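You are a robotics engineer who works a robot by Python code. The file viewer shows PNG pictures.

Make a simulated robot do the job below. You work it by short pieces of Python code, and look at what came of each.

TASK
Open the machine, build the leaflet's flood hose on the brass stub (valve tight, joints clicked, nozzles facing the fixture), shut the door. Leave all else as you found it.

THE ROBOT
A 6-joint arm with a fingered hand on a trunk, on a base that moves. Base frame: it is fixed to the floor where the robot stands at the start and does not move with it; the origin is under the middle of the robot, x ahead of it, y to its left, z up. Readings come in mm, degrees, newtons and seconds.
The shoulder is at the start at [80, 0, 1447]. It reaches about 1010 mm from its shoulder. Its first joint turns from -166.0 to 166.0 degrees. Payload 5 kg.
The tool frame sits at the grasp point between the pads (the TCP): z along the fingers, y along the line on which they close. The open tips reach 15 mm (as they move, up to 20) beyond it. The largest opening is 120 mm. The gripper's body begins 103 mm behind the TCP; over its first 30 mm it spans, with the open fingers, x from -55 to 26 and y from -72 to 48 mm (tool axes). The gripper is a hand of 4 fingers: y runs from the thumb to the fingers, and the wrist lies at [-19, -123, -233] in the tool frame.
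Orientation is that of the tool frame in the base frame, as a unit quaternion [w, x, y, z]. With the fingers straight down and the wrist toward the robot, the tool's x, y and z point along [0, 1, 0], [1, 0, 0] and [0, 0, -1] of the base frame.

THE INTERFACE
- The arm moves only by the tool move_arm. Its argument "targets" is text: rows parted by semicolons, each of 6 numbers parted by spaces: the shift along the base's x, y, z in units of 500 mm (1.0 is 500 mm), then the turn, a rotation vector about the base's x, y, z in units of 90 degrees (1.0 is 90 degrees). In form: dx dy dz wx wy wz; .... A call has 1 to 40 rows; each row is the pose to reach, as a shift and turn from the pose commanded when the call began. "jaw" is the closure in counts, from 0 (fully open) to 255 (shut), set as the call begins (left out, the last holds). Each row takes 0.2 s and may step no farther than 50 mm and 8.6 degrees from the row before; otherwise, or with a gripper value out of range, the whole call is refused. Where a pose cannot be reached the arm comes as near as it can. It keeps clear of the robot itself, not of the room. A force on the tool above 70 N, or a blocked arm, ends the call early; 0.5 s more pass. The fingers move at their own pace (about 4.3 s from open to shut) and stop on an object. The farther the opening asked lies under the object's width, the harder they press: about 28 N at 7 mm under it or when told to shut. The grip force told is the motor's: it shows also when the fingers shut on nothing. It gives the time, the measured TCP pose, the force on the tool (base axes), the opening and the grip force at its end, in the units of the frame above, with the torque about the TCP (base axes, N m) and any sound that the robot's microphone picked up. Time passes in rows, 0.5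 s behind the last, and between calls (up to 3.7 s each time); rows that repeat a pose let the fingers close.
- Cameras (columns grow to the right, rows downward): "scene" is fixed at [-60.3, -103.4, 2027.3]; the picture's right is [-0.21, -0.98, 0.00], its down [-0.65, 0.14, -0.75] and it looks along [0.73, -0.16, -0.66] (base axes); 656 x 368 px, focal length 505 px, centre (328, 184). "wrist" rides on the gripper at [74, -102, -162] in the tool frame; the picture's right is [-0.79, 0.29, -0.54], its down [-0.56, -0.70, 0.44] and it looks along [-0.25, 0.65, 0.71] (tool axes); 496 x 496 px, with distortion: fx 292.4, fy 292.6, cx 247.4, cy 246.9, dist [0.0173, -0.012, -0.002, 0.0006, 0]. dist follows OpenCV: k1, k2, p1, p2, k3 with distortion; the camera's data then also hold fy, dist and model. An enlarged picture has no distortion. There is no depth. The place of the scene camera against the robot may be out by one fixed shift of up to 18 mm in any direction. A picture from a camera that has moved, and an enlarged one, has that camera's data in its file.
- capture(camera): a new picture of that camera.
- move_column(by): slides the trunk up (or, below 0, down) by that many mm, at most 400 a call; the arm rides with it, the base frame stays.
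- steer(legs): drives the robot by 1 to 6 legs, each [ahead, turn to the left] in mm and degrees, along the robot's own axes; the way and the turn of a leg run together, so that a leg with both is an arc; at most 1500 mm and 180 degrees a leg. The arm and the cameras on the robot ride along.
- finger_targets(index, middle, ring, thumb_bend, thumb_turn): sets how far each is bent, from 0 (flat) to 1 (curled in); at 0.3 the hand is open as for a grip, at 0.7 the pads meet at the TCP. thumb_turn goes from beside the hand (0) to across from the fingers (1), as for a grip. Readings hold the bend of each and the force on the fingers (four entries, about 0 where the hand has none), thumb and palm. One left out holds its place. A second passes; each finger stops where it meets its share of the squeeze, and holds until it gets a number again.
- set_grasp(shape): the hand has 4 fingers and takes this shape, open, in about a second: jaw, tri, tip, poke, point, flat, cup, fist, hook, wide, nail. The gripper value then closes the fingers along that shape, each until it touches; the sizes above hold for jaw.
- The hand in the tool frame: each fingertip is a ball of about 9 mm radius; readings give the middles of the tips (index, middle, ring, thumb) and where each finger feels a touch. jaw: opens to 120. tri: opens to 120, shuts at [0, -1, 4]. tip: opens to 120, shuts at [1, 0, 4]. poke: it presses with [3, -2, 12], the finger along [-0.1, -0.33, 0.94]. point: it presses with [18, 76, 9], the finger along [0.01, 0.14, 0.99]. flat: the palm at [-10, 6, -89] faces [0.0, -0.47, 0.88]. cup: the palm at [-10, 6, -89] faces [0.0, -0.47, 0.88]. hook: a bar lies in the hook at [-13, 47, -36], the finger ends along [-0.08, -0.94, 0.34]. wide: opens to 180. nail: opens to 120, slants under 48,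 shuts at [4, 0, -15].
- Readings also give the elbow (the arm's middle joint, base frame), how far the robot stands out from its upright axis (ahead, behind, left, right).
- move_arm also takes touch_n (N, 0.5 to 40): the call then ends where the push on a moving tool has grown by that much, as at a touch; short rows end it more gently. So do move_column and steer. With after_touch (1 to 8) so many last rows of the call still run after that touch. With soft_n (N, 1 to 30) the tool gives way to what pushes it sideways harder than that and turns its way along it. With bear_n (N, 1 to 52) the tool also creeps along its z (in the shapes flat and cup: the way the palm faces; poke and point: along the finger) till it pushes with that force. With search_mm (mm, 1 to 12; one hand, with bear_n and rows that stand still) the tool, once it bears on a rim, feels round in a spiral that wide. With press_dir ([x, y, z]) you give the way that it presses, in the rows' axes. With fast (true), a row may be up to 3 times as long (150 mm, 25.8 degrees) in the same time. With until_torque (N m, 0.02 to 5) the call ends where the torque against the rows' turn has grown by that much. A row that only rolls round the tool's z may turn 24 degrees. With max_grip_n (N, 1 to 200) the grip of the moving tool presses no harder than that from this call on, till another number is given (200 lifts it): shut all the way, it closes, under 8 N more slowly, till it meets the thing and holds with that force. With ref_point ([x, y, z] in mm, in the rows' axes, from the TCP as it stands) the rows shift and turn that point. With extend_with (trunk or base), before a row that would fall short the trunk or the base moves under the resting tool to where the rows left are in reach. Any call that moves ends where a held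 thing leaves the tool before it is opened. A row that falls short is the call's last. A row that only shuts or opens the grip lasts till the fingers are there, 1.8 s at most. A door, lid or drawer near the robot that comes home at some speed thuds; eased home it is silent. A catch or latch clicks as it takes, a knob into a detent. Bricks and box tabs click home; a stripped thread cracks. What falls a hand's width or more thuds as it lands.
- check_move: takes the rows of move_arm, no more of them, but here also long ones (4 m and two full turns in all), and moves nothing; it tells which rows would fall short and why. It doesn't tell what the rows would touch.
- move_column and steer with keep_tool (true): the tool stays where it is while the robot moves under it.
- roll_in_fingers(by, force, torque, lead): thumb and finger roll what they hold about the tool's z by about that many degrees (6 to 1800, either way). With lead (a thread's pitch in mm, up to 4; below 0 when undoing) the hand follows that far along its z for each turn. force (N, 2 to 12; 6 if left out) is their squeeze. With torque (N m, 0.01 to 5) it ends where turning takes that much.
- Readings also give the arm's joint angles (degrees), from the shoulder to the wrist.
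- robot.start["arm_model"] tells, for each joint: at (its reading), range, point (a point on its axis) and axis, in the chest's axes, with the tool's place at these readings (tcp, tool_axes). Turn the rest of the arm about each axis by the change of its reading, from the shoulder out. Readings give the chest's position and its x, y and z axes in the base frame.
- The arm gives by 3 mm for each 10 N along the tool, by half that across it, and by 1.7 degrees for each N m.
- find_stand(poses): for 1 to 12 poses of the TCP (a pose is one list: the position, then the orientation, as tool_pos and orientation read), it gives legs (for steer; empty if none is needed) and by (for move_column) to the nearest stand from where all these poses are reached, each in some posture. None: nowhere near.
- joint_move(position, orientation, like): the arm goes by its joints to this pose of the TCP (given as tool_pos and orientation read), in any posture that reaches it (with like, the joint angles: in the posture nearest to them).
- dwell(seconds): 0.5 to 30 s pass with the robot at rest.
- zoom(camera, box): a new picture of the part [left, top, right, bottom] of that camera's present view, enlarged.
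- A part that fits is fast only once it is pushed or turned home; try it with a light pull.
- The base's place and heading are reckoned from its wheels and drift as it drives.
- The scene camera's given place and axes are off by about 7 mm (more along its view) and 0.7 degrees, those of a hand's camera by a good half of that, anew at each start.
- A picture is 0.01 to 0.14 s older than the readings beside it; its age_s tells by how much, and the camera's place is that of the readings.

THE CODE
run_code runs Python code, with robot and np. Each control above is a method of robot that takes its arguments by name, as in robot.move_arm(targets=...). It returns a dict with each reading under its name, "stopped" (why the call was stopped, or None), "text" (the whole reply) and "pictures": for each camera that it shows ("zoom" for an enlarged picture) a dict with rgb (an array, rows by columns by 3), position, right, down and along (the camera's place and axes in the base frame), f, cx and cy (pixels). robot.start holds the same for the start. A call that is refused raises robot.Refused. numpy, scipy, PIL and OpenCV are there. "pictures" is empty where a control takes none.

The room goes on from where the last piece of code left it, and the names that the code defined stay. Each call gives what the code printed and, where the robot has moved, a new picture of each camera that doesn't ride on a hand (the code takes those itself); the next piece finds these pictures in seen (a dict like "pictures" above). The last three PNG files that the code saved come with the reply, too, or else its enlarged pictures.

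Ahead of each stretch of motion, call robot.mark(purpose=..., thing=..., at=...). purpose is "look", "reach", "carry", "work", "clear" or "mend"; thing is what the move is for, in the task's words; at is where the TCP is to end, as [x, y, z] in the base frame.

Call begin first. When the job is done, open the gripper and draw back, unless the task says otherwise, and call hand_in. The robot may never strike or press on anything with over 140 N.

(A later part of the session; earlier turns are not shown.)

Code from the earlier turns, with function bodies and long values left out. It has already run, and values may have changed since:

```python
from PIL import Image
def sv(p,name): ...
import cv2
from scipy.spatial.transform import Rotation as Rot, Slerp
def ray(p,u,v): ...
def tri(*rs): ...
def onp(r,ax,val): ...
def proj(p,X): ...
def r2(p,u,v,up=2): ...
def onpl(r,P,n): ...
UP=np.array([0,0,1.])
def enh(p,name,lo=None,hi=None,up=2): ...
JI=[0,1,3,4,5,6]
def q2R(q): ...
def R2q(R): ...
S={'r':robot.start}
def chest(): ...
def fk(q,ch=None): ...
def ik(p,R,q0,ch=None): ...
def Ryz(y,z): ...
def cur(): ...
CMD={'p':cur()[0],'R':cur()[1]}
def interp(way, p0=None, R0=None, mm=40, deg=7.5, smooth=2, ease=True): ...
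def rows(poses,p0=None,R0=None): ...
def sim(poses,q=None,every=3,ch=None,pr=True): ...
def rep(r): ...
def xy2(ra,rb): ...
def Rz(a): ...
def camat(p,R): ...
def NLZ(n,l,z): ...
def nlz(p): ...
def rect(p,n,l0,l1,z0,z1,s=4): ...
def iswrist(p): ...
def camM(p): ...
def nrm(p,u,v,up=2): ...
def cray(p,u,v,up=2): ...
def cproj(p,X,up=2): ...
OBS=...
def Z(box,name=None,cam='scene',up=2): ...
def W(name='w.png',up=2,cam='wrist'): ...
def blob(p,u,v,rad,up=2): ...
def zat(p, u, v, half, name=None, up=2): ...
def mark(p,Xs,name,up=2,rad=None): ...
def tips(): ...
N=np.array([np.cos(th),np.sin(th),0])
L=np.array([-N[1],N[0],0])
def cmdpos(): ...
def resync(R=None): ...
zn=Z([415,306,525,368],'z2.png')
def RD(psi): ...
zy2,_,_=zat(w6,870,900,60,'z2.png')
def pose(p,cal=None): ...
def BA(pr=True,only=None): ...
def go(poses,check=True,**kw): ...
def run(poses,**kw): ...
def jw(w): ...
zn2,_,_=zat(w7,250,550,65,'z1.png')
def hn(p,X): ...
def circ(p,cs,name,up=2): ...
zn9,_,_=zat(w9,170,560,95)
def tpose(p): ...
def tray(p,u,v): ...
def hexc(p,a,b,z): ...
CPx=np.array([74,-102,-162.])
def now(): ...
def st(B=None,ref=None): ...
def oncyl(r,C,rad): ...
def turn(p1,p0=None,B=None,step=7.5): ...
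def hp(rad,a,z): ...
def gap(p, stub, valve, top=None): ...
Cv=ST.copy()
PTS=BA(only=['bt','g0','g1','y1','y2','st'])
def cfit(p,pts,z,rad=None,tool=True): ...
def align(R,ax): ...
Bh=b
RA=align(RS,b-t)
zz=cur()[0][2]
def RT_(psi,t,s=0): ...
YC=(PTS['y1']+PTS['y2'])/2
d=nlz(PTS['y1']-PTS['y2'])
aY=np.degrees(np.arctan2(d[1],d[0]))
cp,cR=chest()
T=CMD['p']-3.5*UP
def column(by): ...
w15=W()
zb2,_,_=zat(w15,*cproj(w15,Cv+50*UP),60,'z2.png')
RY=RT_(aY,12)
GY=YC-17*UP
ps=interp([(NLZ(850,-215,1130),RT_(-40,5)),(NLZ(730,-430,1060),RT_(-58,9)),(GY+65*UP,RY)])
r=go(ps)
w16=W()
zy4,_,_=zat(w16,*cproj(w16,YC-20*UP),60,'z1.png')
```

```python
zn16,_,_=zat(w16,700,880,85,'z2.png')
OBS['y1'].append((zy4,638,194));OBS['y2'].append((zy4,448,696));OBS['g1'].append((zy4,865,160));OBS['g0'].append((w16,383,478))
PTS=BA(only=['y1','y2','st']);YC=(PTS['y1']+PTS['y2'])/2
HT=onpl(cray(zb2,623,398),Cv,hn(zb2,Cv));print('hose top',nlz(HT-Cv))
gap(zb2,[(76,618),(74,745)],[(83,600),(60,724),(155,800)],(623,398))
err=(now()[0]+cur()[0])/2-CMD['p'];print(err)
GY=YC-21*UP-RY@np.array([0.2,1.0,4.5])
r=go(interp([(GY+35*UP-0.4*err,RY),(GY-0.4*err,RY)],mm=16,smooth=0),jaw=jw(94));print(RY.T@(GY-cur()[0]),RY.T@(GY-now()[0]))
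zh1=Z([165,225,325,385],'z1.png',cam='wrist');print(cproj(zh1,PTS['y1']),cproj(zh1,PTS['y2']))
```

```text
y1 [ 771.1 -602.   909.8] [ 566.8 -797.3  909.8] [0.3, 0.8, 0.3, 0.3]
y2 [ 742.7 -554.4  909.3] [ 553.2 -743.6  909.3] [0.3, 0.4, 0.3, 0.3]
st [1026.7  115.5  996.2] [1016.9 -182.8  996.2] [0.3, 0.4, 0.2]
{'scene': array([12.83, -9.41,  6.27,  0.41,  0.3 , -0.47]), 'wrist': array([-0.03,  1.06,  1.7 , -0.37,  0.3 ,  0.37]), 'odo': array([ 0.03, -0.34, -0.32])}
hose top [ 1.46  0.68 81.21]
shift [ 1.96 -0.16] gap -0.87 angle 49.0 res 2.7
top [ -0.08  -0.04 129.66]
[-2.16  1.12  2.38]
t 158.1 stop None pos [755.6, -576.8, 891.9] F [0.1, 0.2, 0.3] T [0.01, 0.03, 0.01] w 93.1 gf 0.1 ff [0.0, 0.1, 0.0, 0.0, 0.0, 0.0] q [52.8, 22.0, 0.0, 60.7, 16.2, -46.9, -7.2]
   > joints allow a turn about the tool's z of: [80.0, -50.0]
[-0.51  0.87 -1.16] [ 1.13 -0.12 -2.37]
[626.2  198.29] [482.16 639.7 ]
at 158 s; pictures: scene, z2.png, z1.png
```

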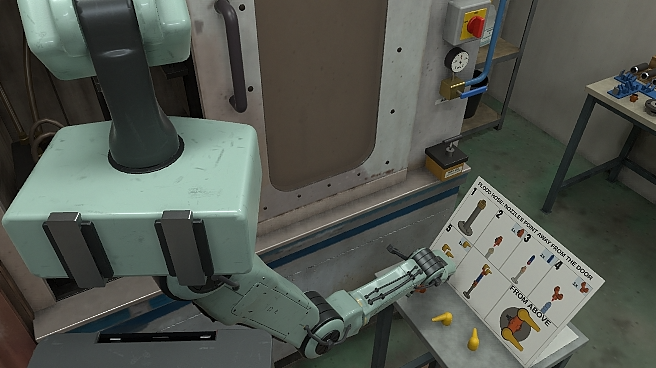

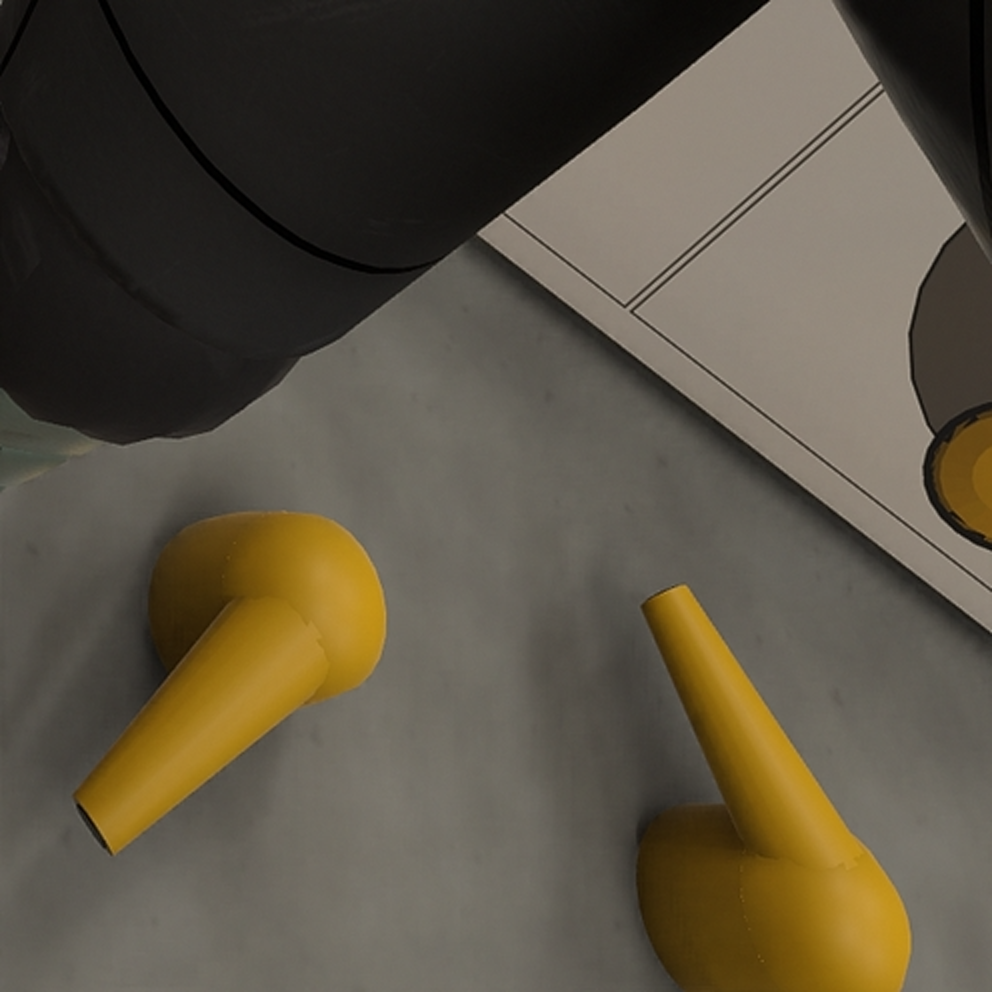

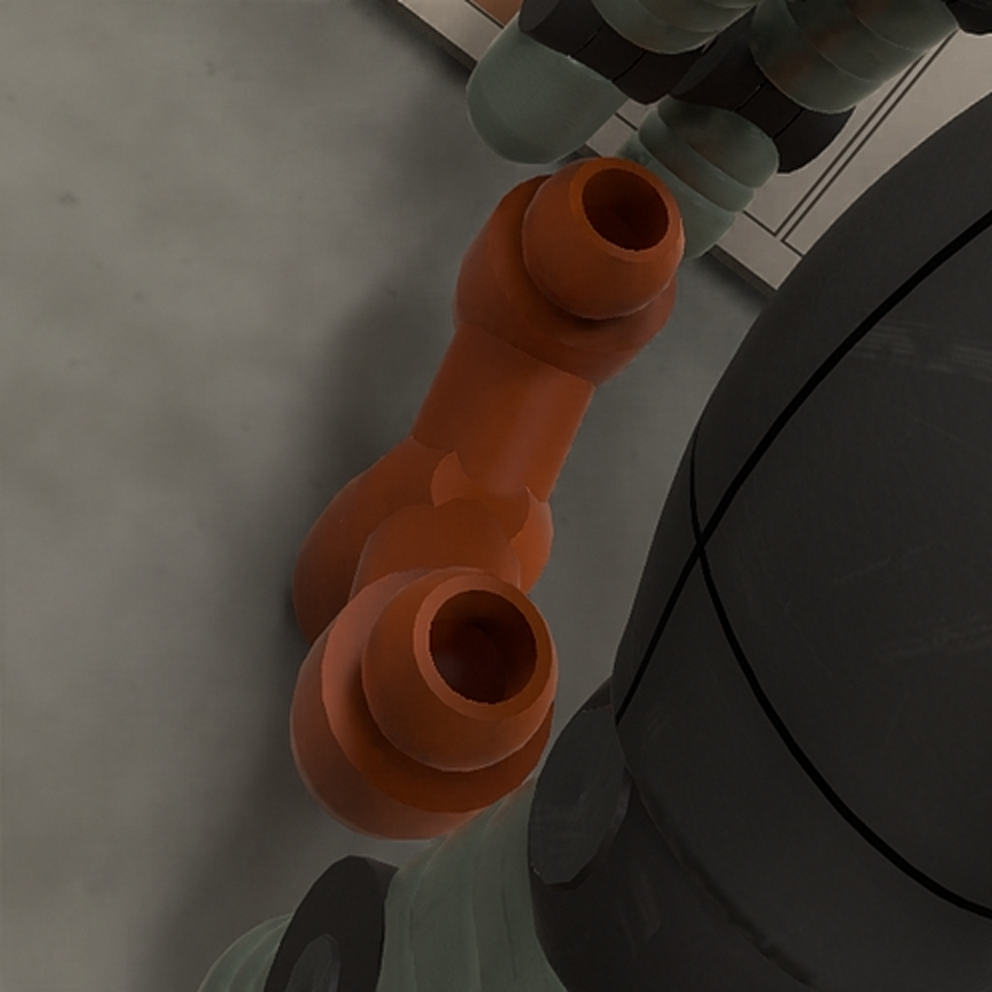

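```python
def ypose(p,a,b,up):
    r1,r2_=tray(p,*a),tray(p,*b);o=r1[0];d1=r1[1]/-(r1[1]@up);d2=r2_[1]/-(r2_[1]@up);k=55.7/np.linalg.norm(d1-d2)
    return o+k*d1,o+k*d2
upY=tpose(zh1)[1].T@UP
a,b=ypose(zh1,(626,209),(483,646),upY);print(a,b,(a+b)/2-21*upY)
T=CMD['p']+0.6*UP
r=go([(T,RY)]*5,jaw=255,max_grip_n=20);print(r['fingertips'],RY.T@(YC-cur()[0]))
zh2=Z([165,225,325,385],'z1.png',cam='wrist')
```

```text
[  4.32  29.32 -16.35] [  4.37 -26.38 -16.46] [0.04 1.43 4.15]
t 160.3 stop None pos [757.3, -578.3, 890.8] F [0.1, -0.3, 0.0] T [0.0, 0.02, 0.01] w 70.3 gf 20.1 ff [7.8, 10.0, 0.1, 0.0, 18.1, 0.1] q [52.7, 22.0, 0.0, 60.9, 16.1, -47.1, -7.0]
   > mean force: [-0.09, -0.2, -0.12]
   > touch: [[6.8, 38.7, 4.0], [-9.6, 39.3, 4.9], -, [0.0, -38.1, 4.1]]
   > joints allow a turn about the tool's z of: [80.0, -50.0]
[[12.3, 42.7, 4.9], [-11.9, 46.1, 4.8], [-32.6, -6.8, -76.0], [0.2, -45.6, 4.2]] [  3.61  -0.29 -18.42]
at 160 s; pictures: scene, z1.png
```

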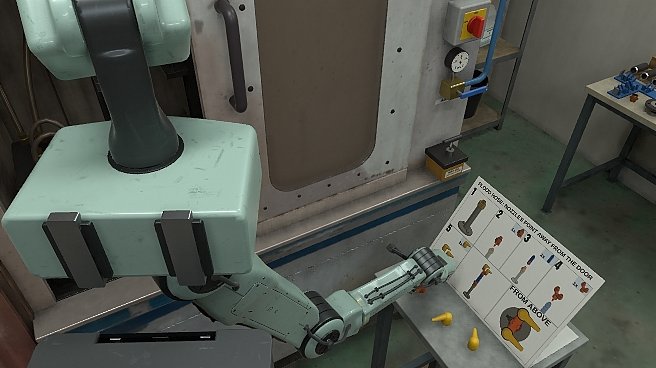

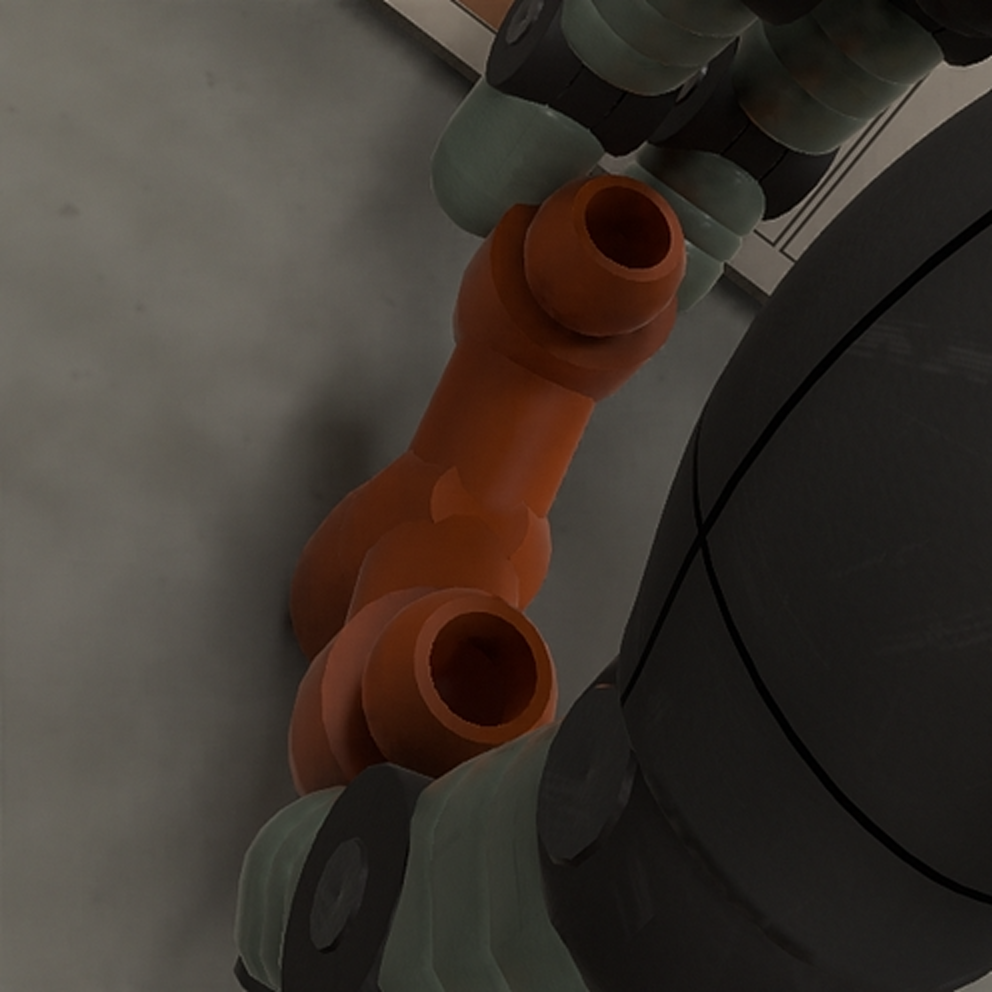

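```python
a,b=ypose(zh2,(628,227),(484,669),upY);By=(a+b)/2-56*upY;print(a,b,By)
HT=Cv+80.5*UP;RYs=RT_(-90,12);T0=CMD['p'].copy()
T=HT+24*UP-RYs@By
robot.mark(purpose='carry',thing='Y piece',at=(T-35*UP).tolist())
ps=[(T0+4*UP,RY),(T0+14*UP,RY)]+interp([(T0+70*UP,RY),(NLZ(730,-460,1070),RT_(-78,12)),(NLZ(870,-215,1168),RT_(-75,20,10)),(T,RYs)],p0=T0+14*UP,R0=RY);sim(ps,every=3)
r=go(ps);print(r['fingertips']);st(By,HT)
zh3=Z([165,225,325,385],'z1.png',cam='wrist');print(cproj(zh3,HT));w17=W()
```

```text
[  3.22  27.56 -16.01] [  3.37 -28.14 -16.1 ] [-8.2  -0.41 38.75]
0 [ 756. -578.  897.] q [ 53.  22.  62.  16. -48.  -7.] dq1 el [ 486. -209. 1193.] wr [ 635. -508. 1120.] 
3 [ 760. -562.  955.] q [ 52.  19.  77.  13. -59.  -2.] dq7 el [ 479. -189. 1183.] wr [ 639. -491. 1179.] 
6 [ 781. -463.  998.] q [ 43.   9.  98.   6. -69.  10.] dq6 el [ 461. -121. 1160.] wr [ 661. -391. 1222.] 
9 [ 805. -351. 1033.] q [ 29.   1. 114.  -3. -76.  25.] dq5 el [ 436.  -70. 1150.] wr [ 686. -278. 1257.] 
12 [ 830. -240. 1068.] q [ 11.  -2. 124. -15. -85.  40.] dq6 el [ 423.  -49. 1148.] wr [ 711. -164. 1292.] 
15 [ 855. -130. 1106.] q [ -9.  -2. 129. -27. -92.  55.] dq7 el [ 424.  -41. 1148.] wr [ 720.  -48. 1319.] 
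18 [ 881.  -20. 1145.] q [-29.   3. 127. -40. -99.  67.] dq6 el [ 460.  -22. 1152.] wr [ 729.   67. 1343.] 
21 [ 941.   67. 1172.] q [ -37.   18.  112.  -46. -107.   74.] dq8 el [ 548.   34. 1182.] wr [ 800.  162. 1374.] 
24 [1027.  116. 1180.] q [ -36.   37.   85.  -42. -111.   84.] dq8 el [ 650.   80. 1255.] wr [ 927.  214. 1404.] 
t 166.4 stop None pos [1027.9, 116.7, 1179.4] F [-0.2, 0.7, 0.2] T [-0.01, -0.02, 0.04] w 68.3 gf 19.5 ff [9.5, 11.0, 0.1, 0.0, 18.6, 0.0] q [-36.4, 37.1, 0.0, 84.2, -41.6, -110.7, 84.9]
   > touch: [[7.4, 37.9, 3.6], [-9.1, 39.8, 5.1], -, [-0.6, -38.6, 3.3]]
   > joints allow a turn about the tool's z of: [10.0, -190.0]
[[11.1, 42.4, 5.7], [-11.9, 46.1, 4.8], [-33.0, -4.5, -78.4], [-0.1, -44.1, 3.3]]
off [ 1.46  0.16 22.58] [ 1.64  0.75 23.29] cmd [ 0.  0. 24.] psi -90.5 z [ 0.21 -0.01 -0.98]
[347.49 675.76]
at 166 s; pictures: scene, z1.png, w.png
```

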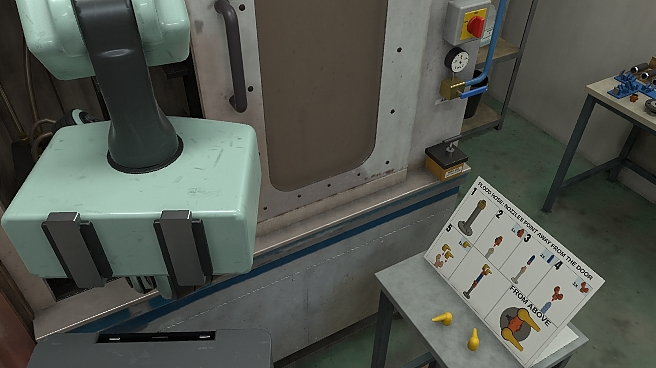

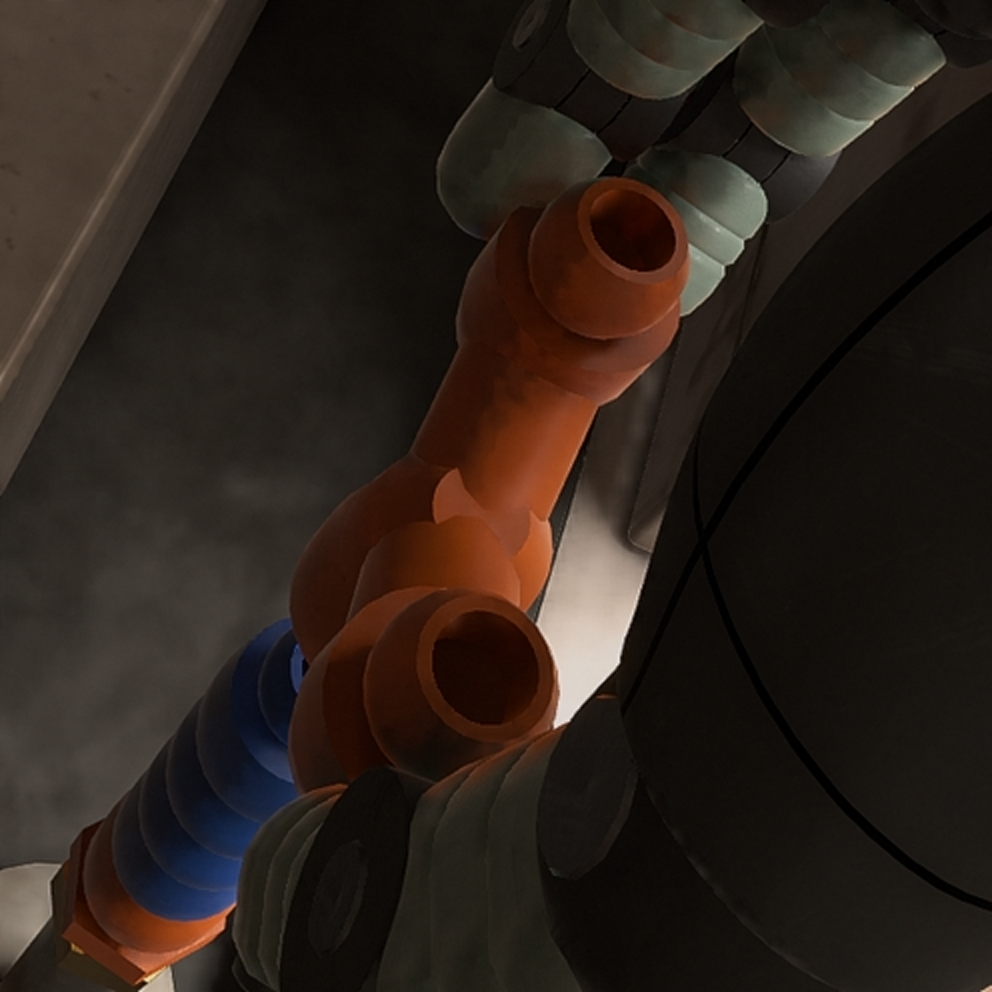

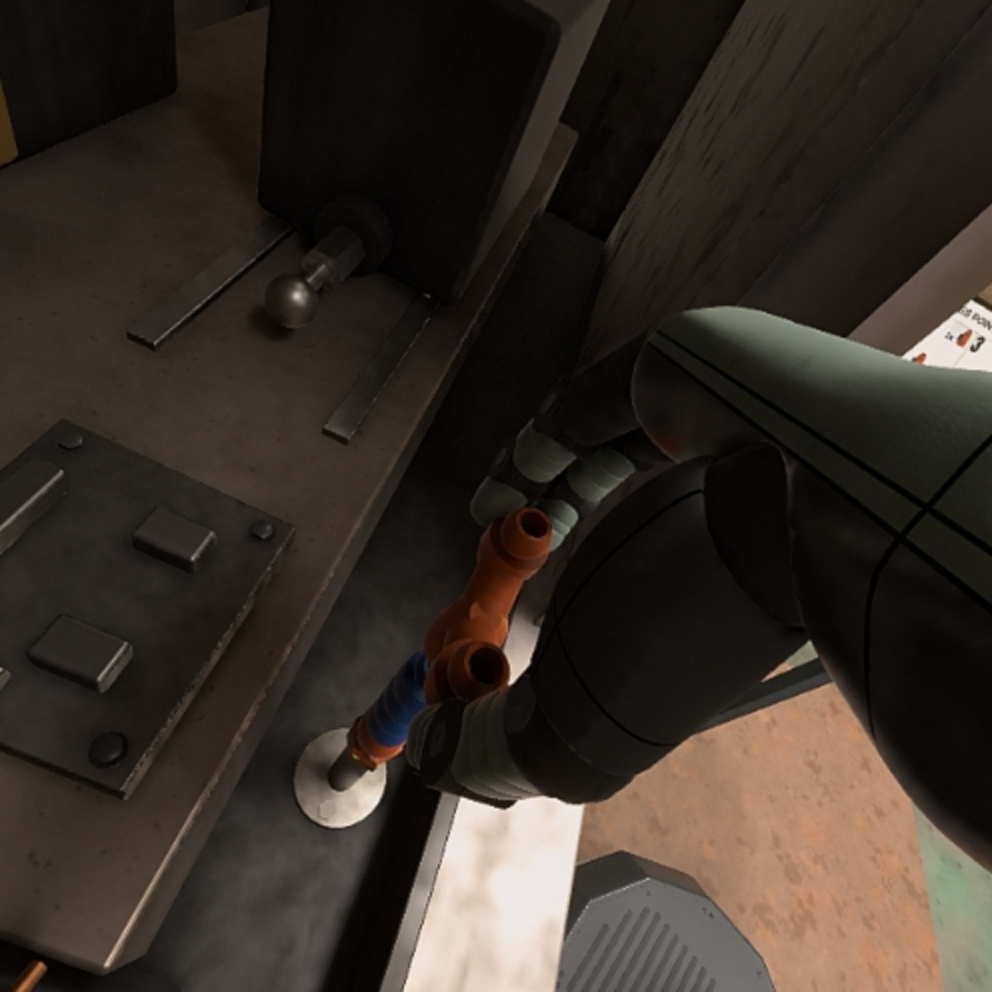

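```python
c=cfit(zh3,[(231,690),(238,735),(262,769),(290,783),(245,650),(270,625)],HT[2]-13,12,tool=False);print('hose',nlz(c-HT))
top=(onp(tray(zh3,632,230),2,-16.4)+onp(tray(zh3,485,667),2,-16.4))/2;print(top)
P,R=tpose(zh3);off=P+R@By-c;print('rel',nlz(off))
circ(zh3,[(c,12),(P+R@By,12.3),(P+R@By+8*UP,13.5)],'z2.png')
T=CMD['p']-np.r_[off[:2],0]*0.6-21*UP
r=go(interp([(T,RYs)],mm=8));st(By,HT)
zh4=Z([165,225,325,385],cam='wrist');P,R=tpose(zh4);circ(zh4,[(HT-13*UP,12),(Cv-11.5*UP,12.3),(P+R@By,12.3)],'z1.png')
```

```text
hose [  1.24  -0.27 -13.  ]
[  3.15  -0.45 -16.4 ]
rel [ 0.22  0.43 35.58]
t 168.1 stop None pos [1027.0, 116.6, 1158.4] F [0.5, 0.3, 0.0] T [0.03, 0.01, 0.01] w 68.3 gf 20.1 ff [9.3, 11.3, 0.0, 0.0, 18.7, 0.0] q [-36.4, 35.8, 0.0, 83.2, -41.0, -108.8, 86.6]
   > touch: [[6.4, 37.1, 3.9], [-9.0, 39.4, 5.1], -, [-2.2, -37.3, 3.7]]
   > joints allow a turn about the tool's z of: [10.0, -200.0]
off [ 0.32 -0.15  2.04] [0.75 0.91 2.29] cmd [-0.13 -0.26  3.  ] psi -90.5 z [ 0.21 -0.01 -0.98]
at 168 s; pictures: scene, z2.png, z1.png
```

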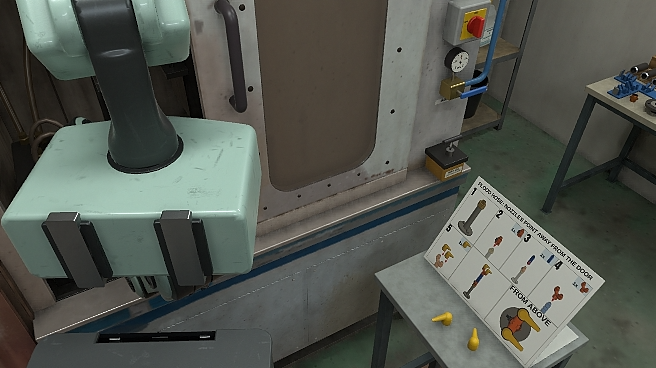

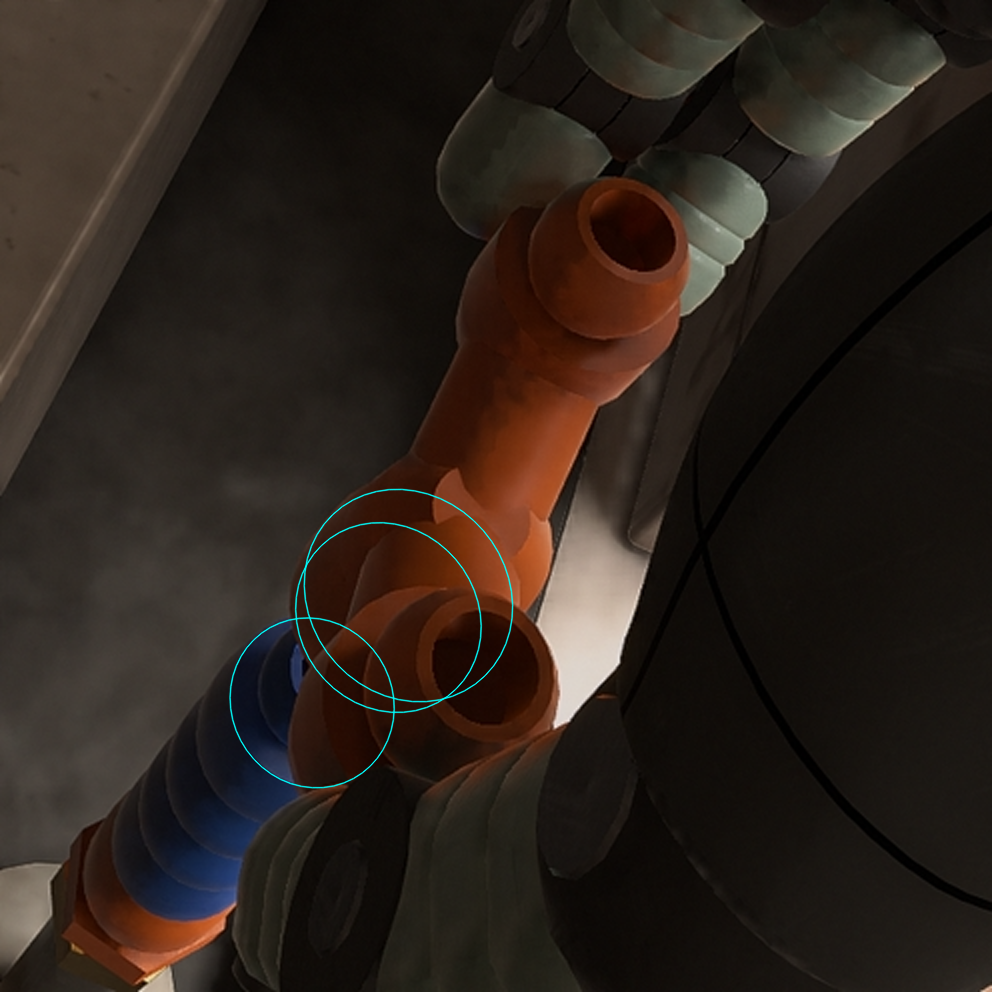

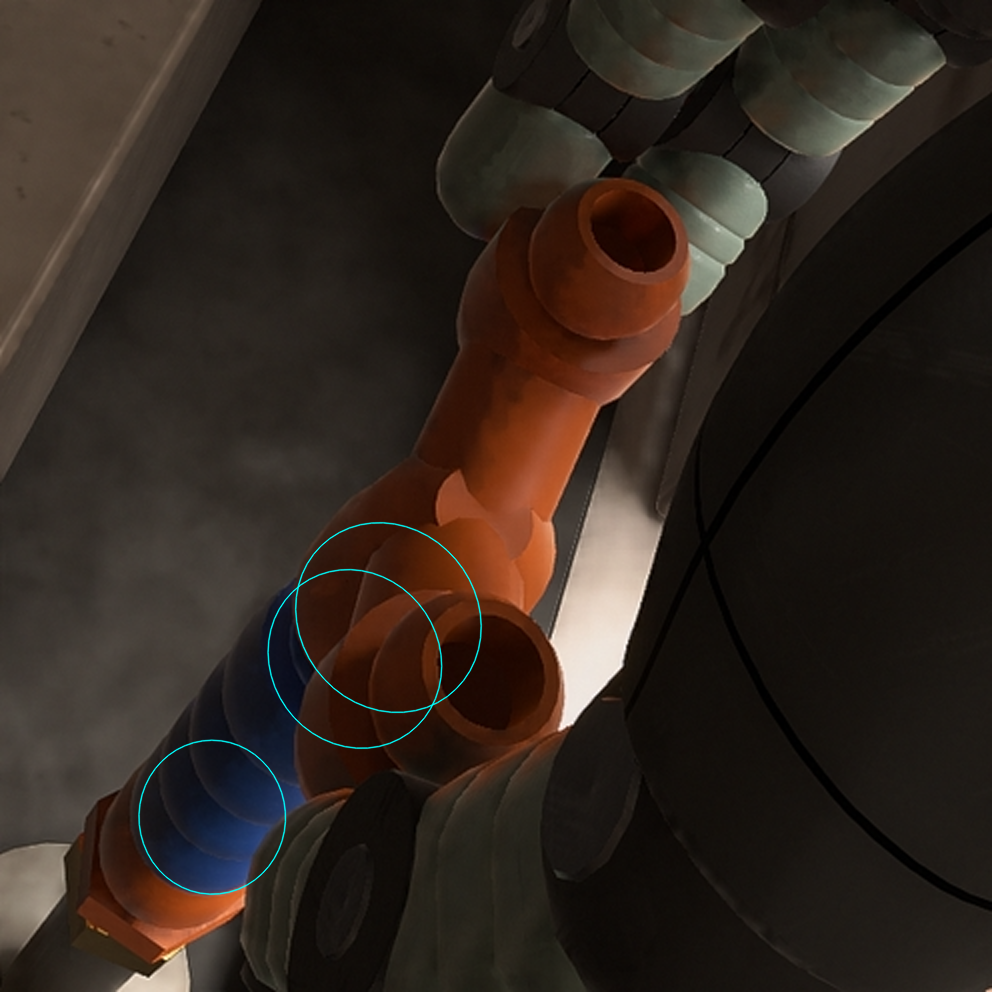

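```python
robot.mark(purpose='work',thing='Y piece onto the hose',at=(HT-11.5*UP-RYs@By).tolist())
T=CMD['p']+0.4*N
r=go([(T,RYs)]*7,bear_n=10,press_dir=[0,0,-1]);st(By,HT);print(r['fingertips'])
zh4=Z([165,225,325,385],'z1.png',cam='wrist')
```

```text
t 169.7 stop None pos [1027.9, 115.7, 1145.9] F [1.2, 1.0, 9.3] T [0.02, 0.03, 0.06] w 68.6 gf 19.9 ff [10.0, 11.1, 0.0, 0.0, 19.8, 0.0] q [-36.3, 35.1, 0.0, 81.8, -40.5, -107.0, 88.2]
   > mean force: [1.05, 1.12, 4.35]
   > touch: [[6.8, 37.7, 3.8], [-9.7, 40.4, 5.1], -, [-0.8, -38.2, 3.4]]
   > joints allow a turn about the tool's z of: [20.0, -210.0]
   > heard: snap
off [  1.86   1.91 -11.01] [  1.6   -0.26 -10.21] cmd [  0.27   0.15 -16.6 ] psi -90.4 z [ 0.22 -0.   -0.98]
[[11.1, 42.4, 5.7], [-11.9, 46.1, 4.8], [-33.0, -4.5, -78.4], [0.0, -45.2, 3.5]]
at 170 s; pictures: scene, z1.png
```

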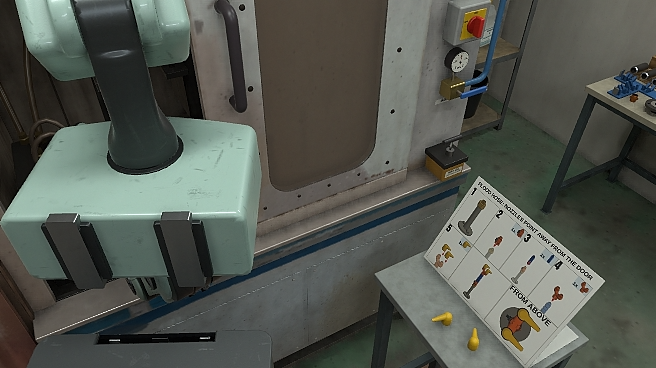

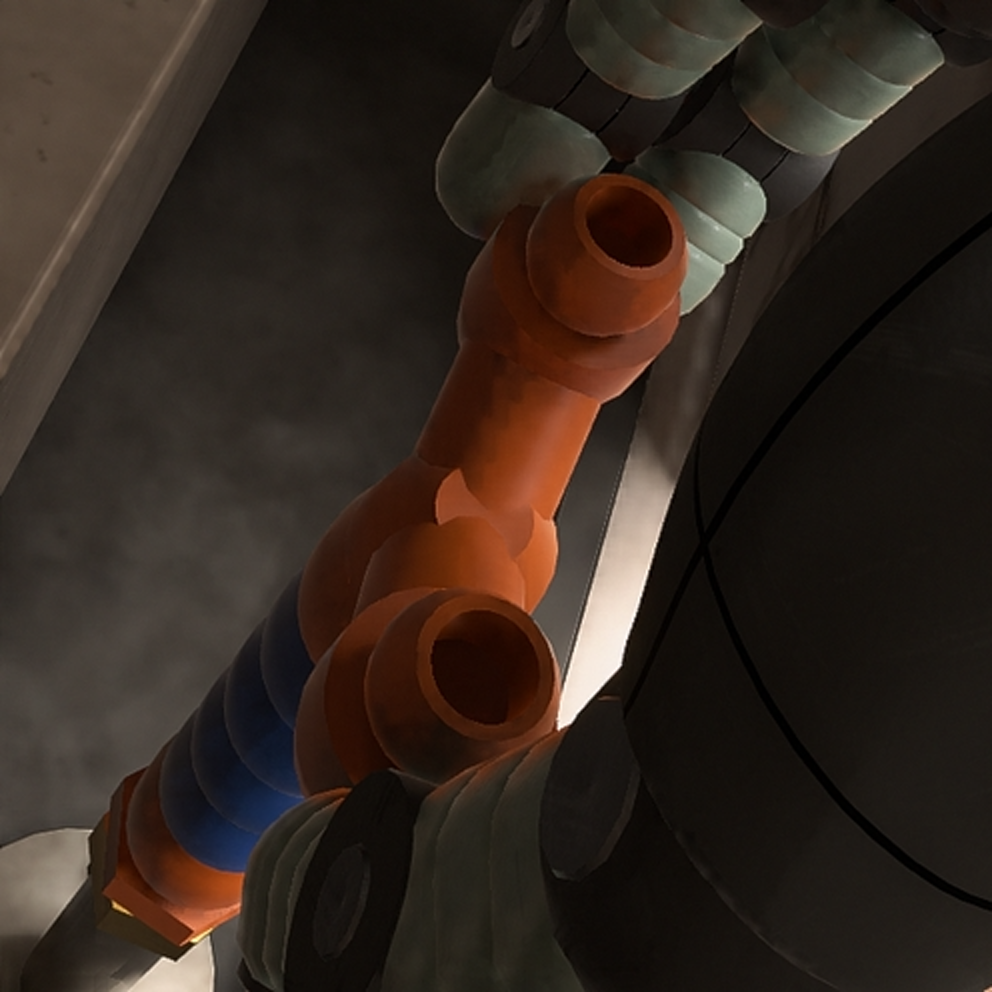

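```python
zz=cur()[0][2];T=CMD['p'].copy();T[2]=zz+4.5
r=go(interp([(T,RYs)],mm=3,ease=False)+[(T,RYs)]*2);st(By,HT)
zh5=Z([165,225,325,385],'z1.png',cam='wrist')
zt=853.3
x1=tri(cray(zn,207,168),cray(zn16,93,826));x2=tri(cray(zn2,216,447),cray(zn9,671,374),cray(zn16,664,596),cray(zy2,541,811));print(nlz(x1[0]),x1[1],nlz(x2[0]),x2[1])
n1=[cfit(zn9,[(105,601),(135,607),(170,606),(210,592)],zt,12.5,False),cfit(zn16,[(149,605),(153,640),(170,672),(153,570)],zt,12.5,False),cfit(zn,[(320,190),(345,224),(385,236),(415,226)],zt,12.5,False)]
n2=[cfit(zn2,[(280,820),(290,870),(320,905),(360,922),(400,926)],zt,12.5,False),cfit(zn9,[(695,600),(702,635),(730,663),(770,672)],zt,12.5,False),cfit(zn16,[(637,870),(645,930),(678,990),(647,825)],zt,12.5,False),cfit(zn,[(626,480),(650,518),(695,533),(730,520)],zt,12.5,False)]
print([nlz(a) for a in n1],[nlz(a) for a in n2])
N1=np.mean(n1,0);N2=np.mean(n2,0)
def az(v): return float(np.degrees(np.arctan2(v@L,v@N)))
a1=az(x1[0]-N1);a2=az(x2[0]-N2);print(a1,a2,np.linalg.norm((x1[0]-N1)[:2]),np.linalg.norm((x2[0]-N2)[:2]))
circ(zn2,[(N2,12.4),(N2+9*UP,13.5),(N2+18*UP,12.8),(N2+26*UP,10.5),(N2+32*UP,6)],'z2.png')
```

```text
t 171.2 stop None pos [1026.3, 116.4, 1149.9] F [0.2, -0.9, -0.3] T [0.0, 0.03, -0.03] w 68.5 gf 20.6 ff [9.5, 11.6, 0.1, 0.0, 18.9, 0.0] q [-36.4, 35.3, 0.0, 82.5, -40.8, -108.0, 87.4]
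   > mean force: [-0.23, -0.02, -0.34]
   > touch: [[7.1, 37.7, 4.3], [-9.5, 39.7, 5.2], -, [-2.2, -38.0, 3.1]]
   > joints allow a turn about the tool's z of: [10.0, -200.0]
   > heard: pop
off [ 0.08 -0.89 -5.57] [ 0.09  0.82 -6.21] cmd [ 0.27  0.15 -5.71] psi -90.5 z [ 0.21 -0.01 -0.98]
[ 455.64 -725.    869.73] [0.3, 0.3] [ 378.87 -807.21  868.75] [1.1, 0.8, 0.4, 0.2]
[array([ 440.16, -763.23,  853.3 ]), array([ 441.93, -764.17,  853.3 ]), array([ 440.74, -764.46,  853.3 ])] [array([ 350.  , -776.44,  853.3 ]), array([ 349.  , -775.52,  853.3 ]), array([ 350.87, -775.63,  853.3 ]), array([ 349.71, -776.53,  853.3 ])]
69.32764867268637 -47.09923192240919 41.63567948605566 42.56465946367737
at 171 s; pictures: scene, z1.png, z2.png
```

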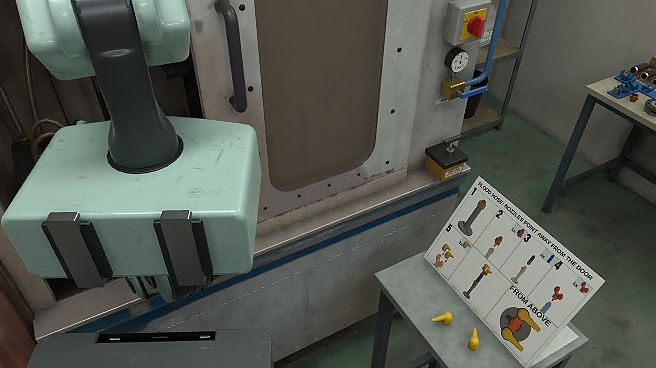

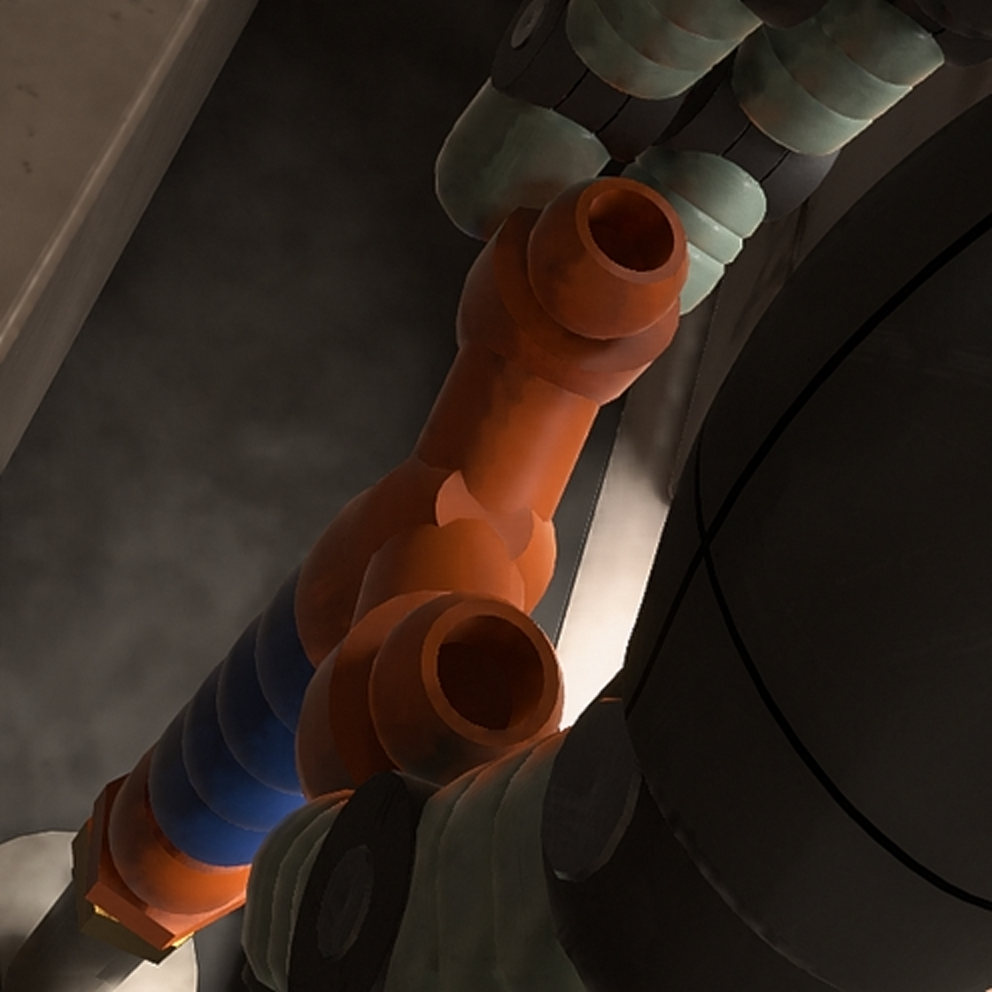

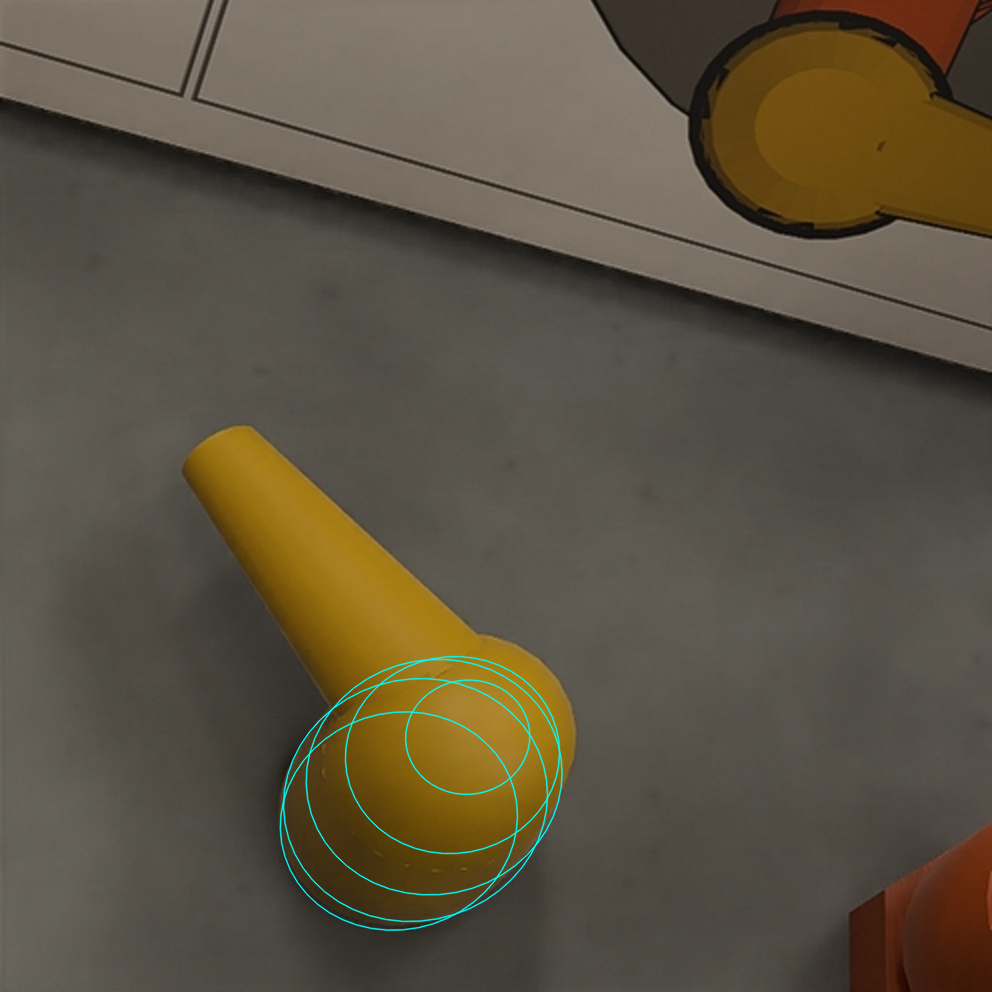

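```python
w18=W(None);zq,_,_=zat(w18,*cproj(w18,Cv+10*UP),42,'z1.png')
def crop(p,box,s=6):
    x0,y0,x1,y1=[b//2 for b in box];im=(255*(p['rgb'][y0:y1,x0:x1]/255.)**0.6).astype(np.uint8);return cv2.resize(im,None,fx=s,fy=s,interpolation=cv2.INTER_CUBIC)
Image.fromarray(np.hstack([crop(zh4,[50,520,380,990],4),crop(zh5,[50,520,380,990],4)])).save('z2.png')
```

```text
at 171 s; pictures: z1.png, z2.png
```

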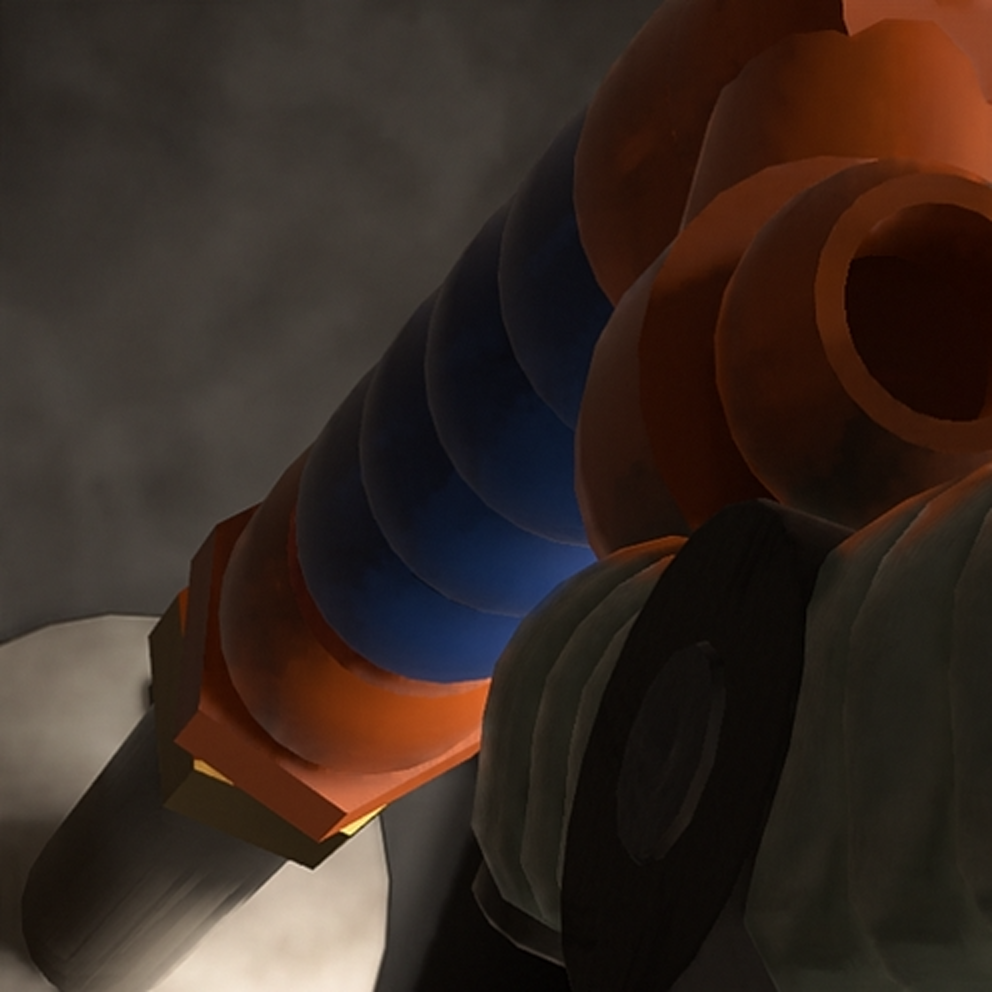

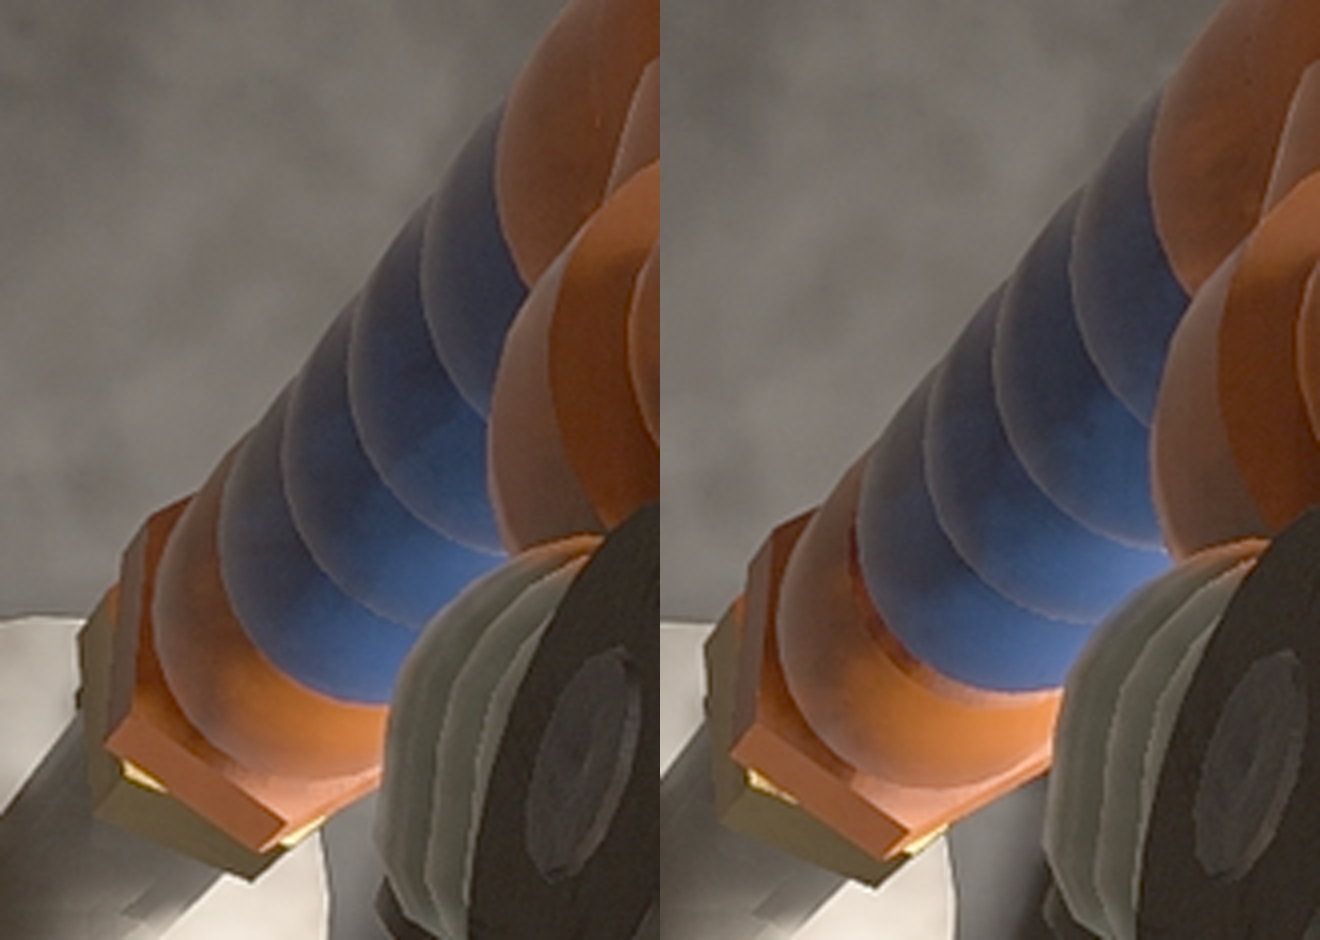

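```python
robot.mark(purpose='mend',thing='blue hose onto the valve',at=(HT-11*UP-RYs@By).tolist())
T=CMD['p']+8.5*UP
r=go(interp([(T,RYs)],mm=4.5,ease=False));st(By,HT)
zq,_,_=zat(w18,*cproj(w18,Cv+10*UP),42,'z1.png');P,R=tpose(zq);circ(zq,[(Cv-13*UP,12),(P+R@By-80.5*UP,12.3)],'z2.png')
```

```text
t 171.9 stop None pos [1026.3, 116.7, 1159.1] F [0.3, -0.1, -0.5] T [0.02, 0.01, 0.0] w 68.5 gf 19.7 ff [9.5, 11.3, 0.1, 0.0, 18.8, 0.0] q [-36.4, 35.8, 0.0, 83.2, -41.0, -108.8, 86.6]
   > touch: [[6.7, 37.5, 3.3], [-8.5, 40.3, 5.2], -, [-1.2, -38.1, 3.2]]
   > joints allow a turn about the tool's z of: [10.0, -200.0]
off [ 1.82 -0.67  4.16] [0.18 1.11 2.99] cmd [0.27 0.15 2.79] psi -90.3 z [ 0.21 -0.   -0.98]
at 172 s; pictures: scene, z1.png, z2.png
```

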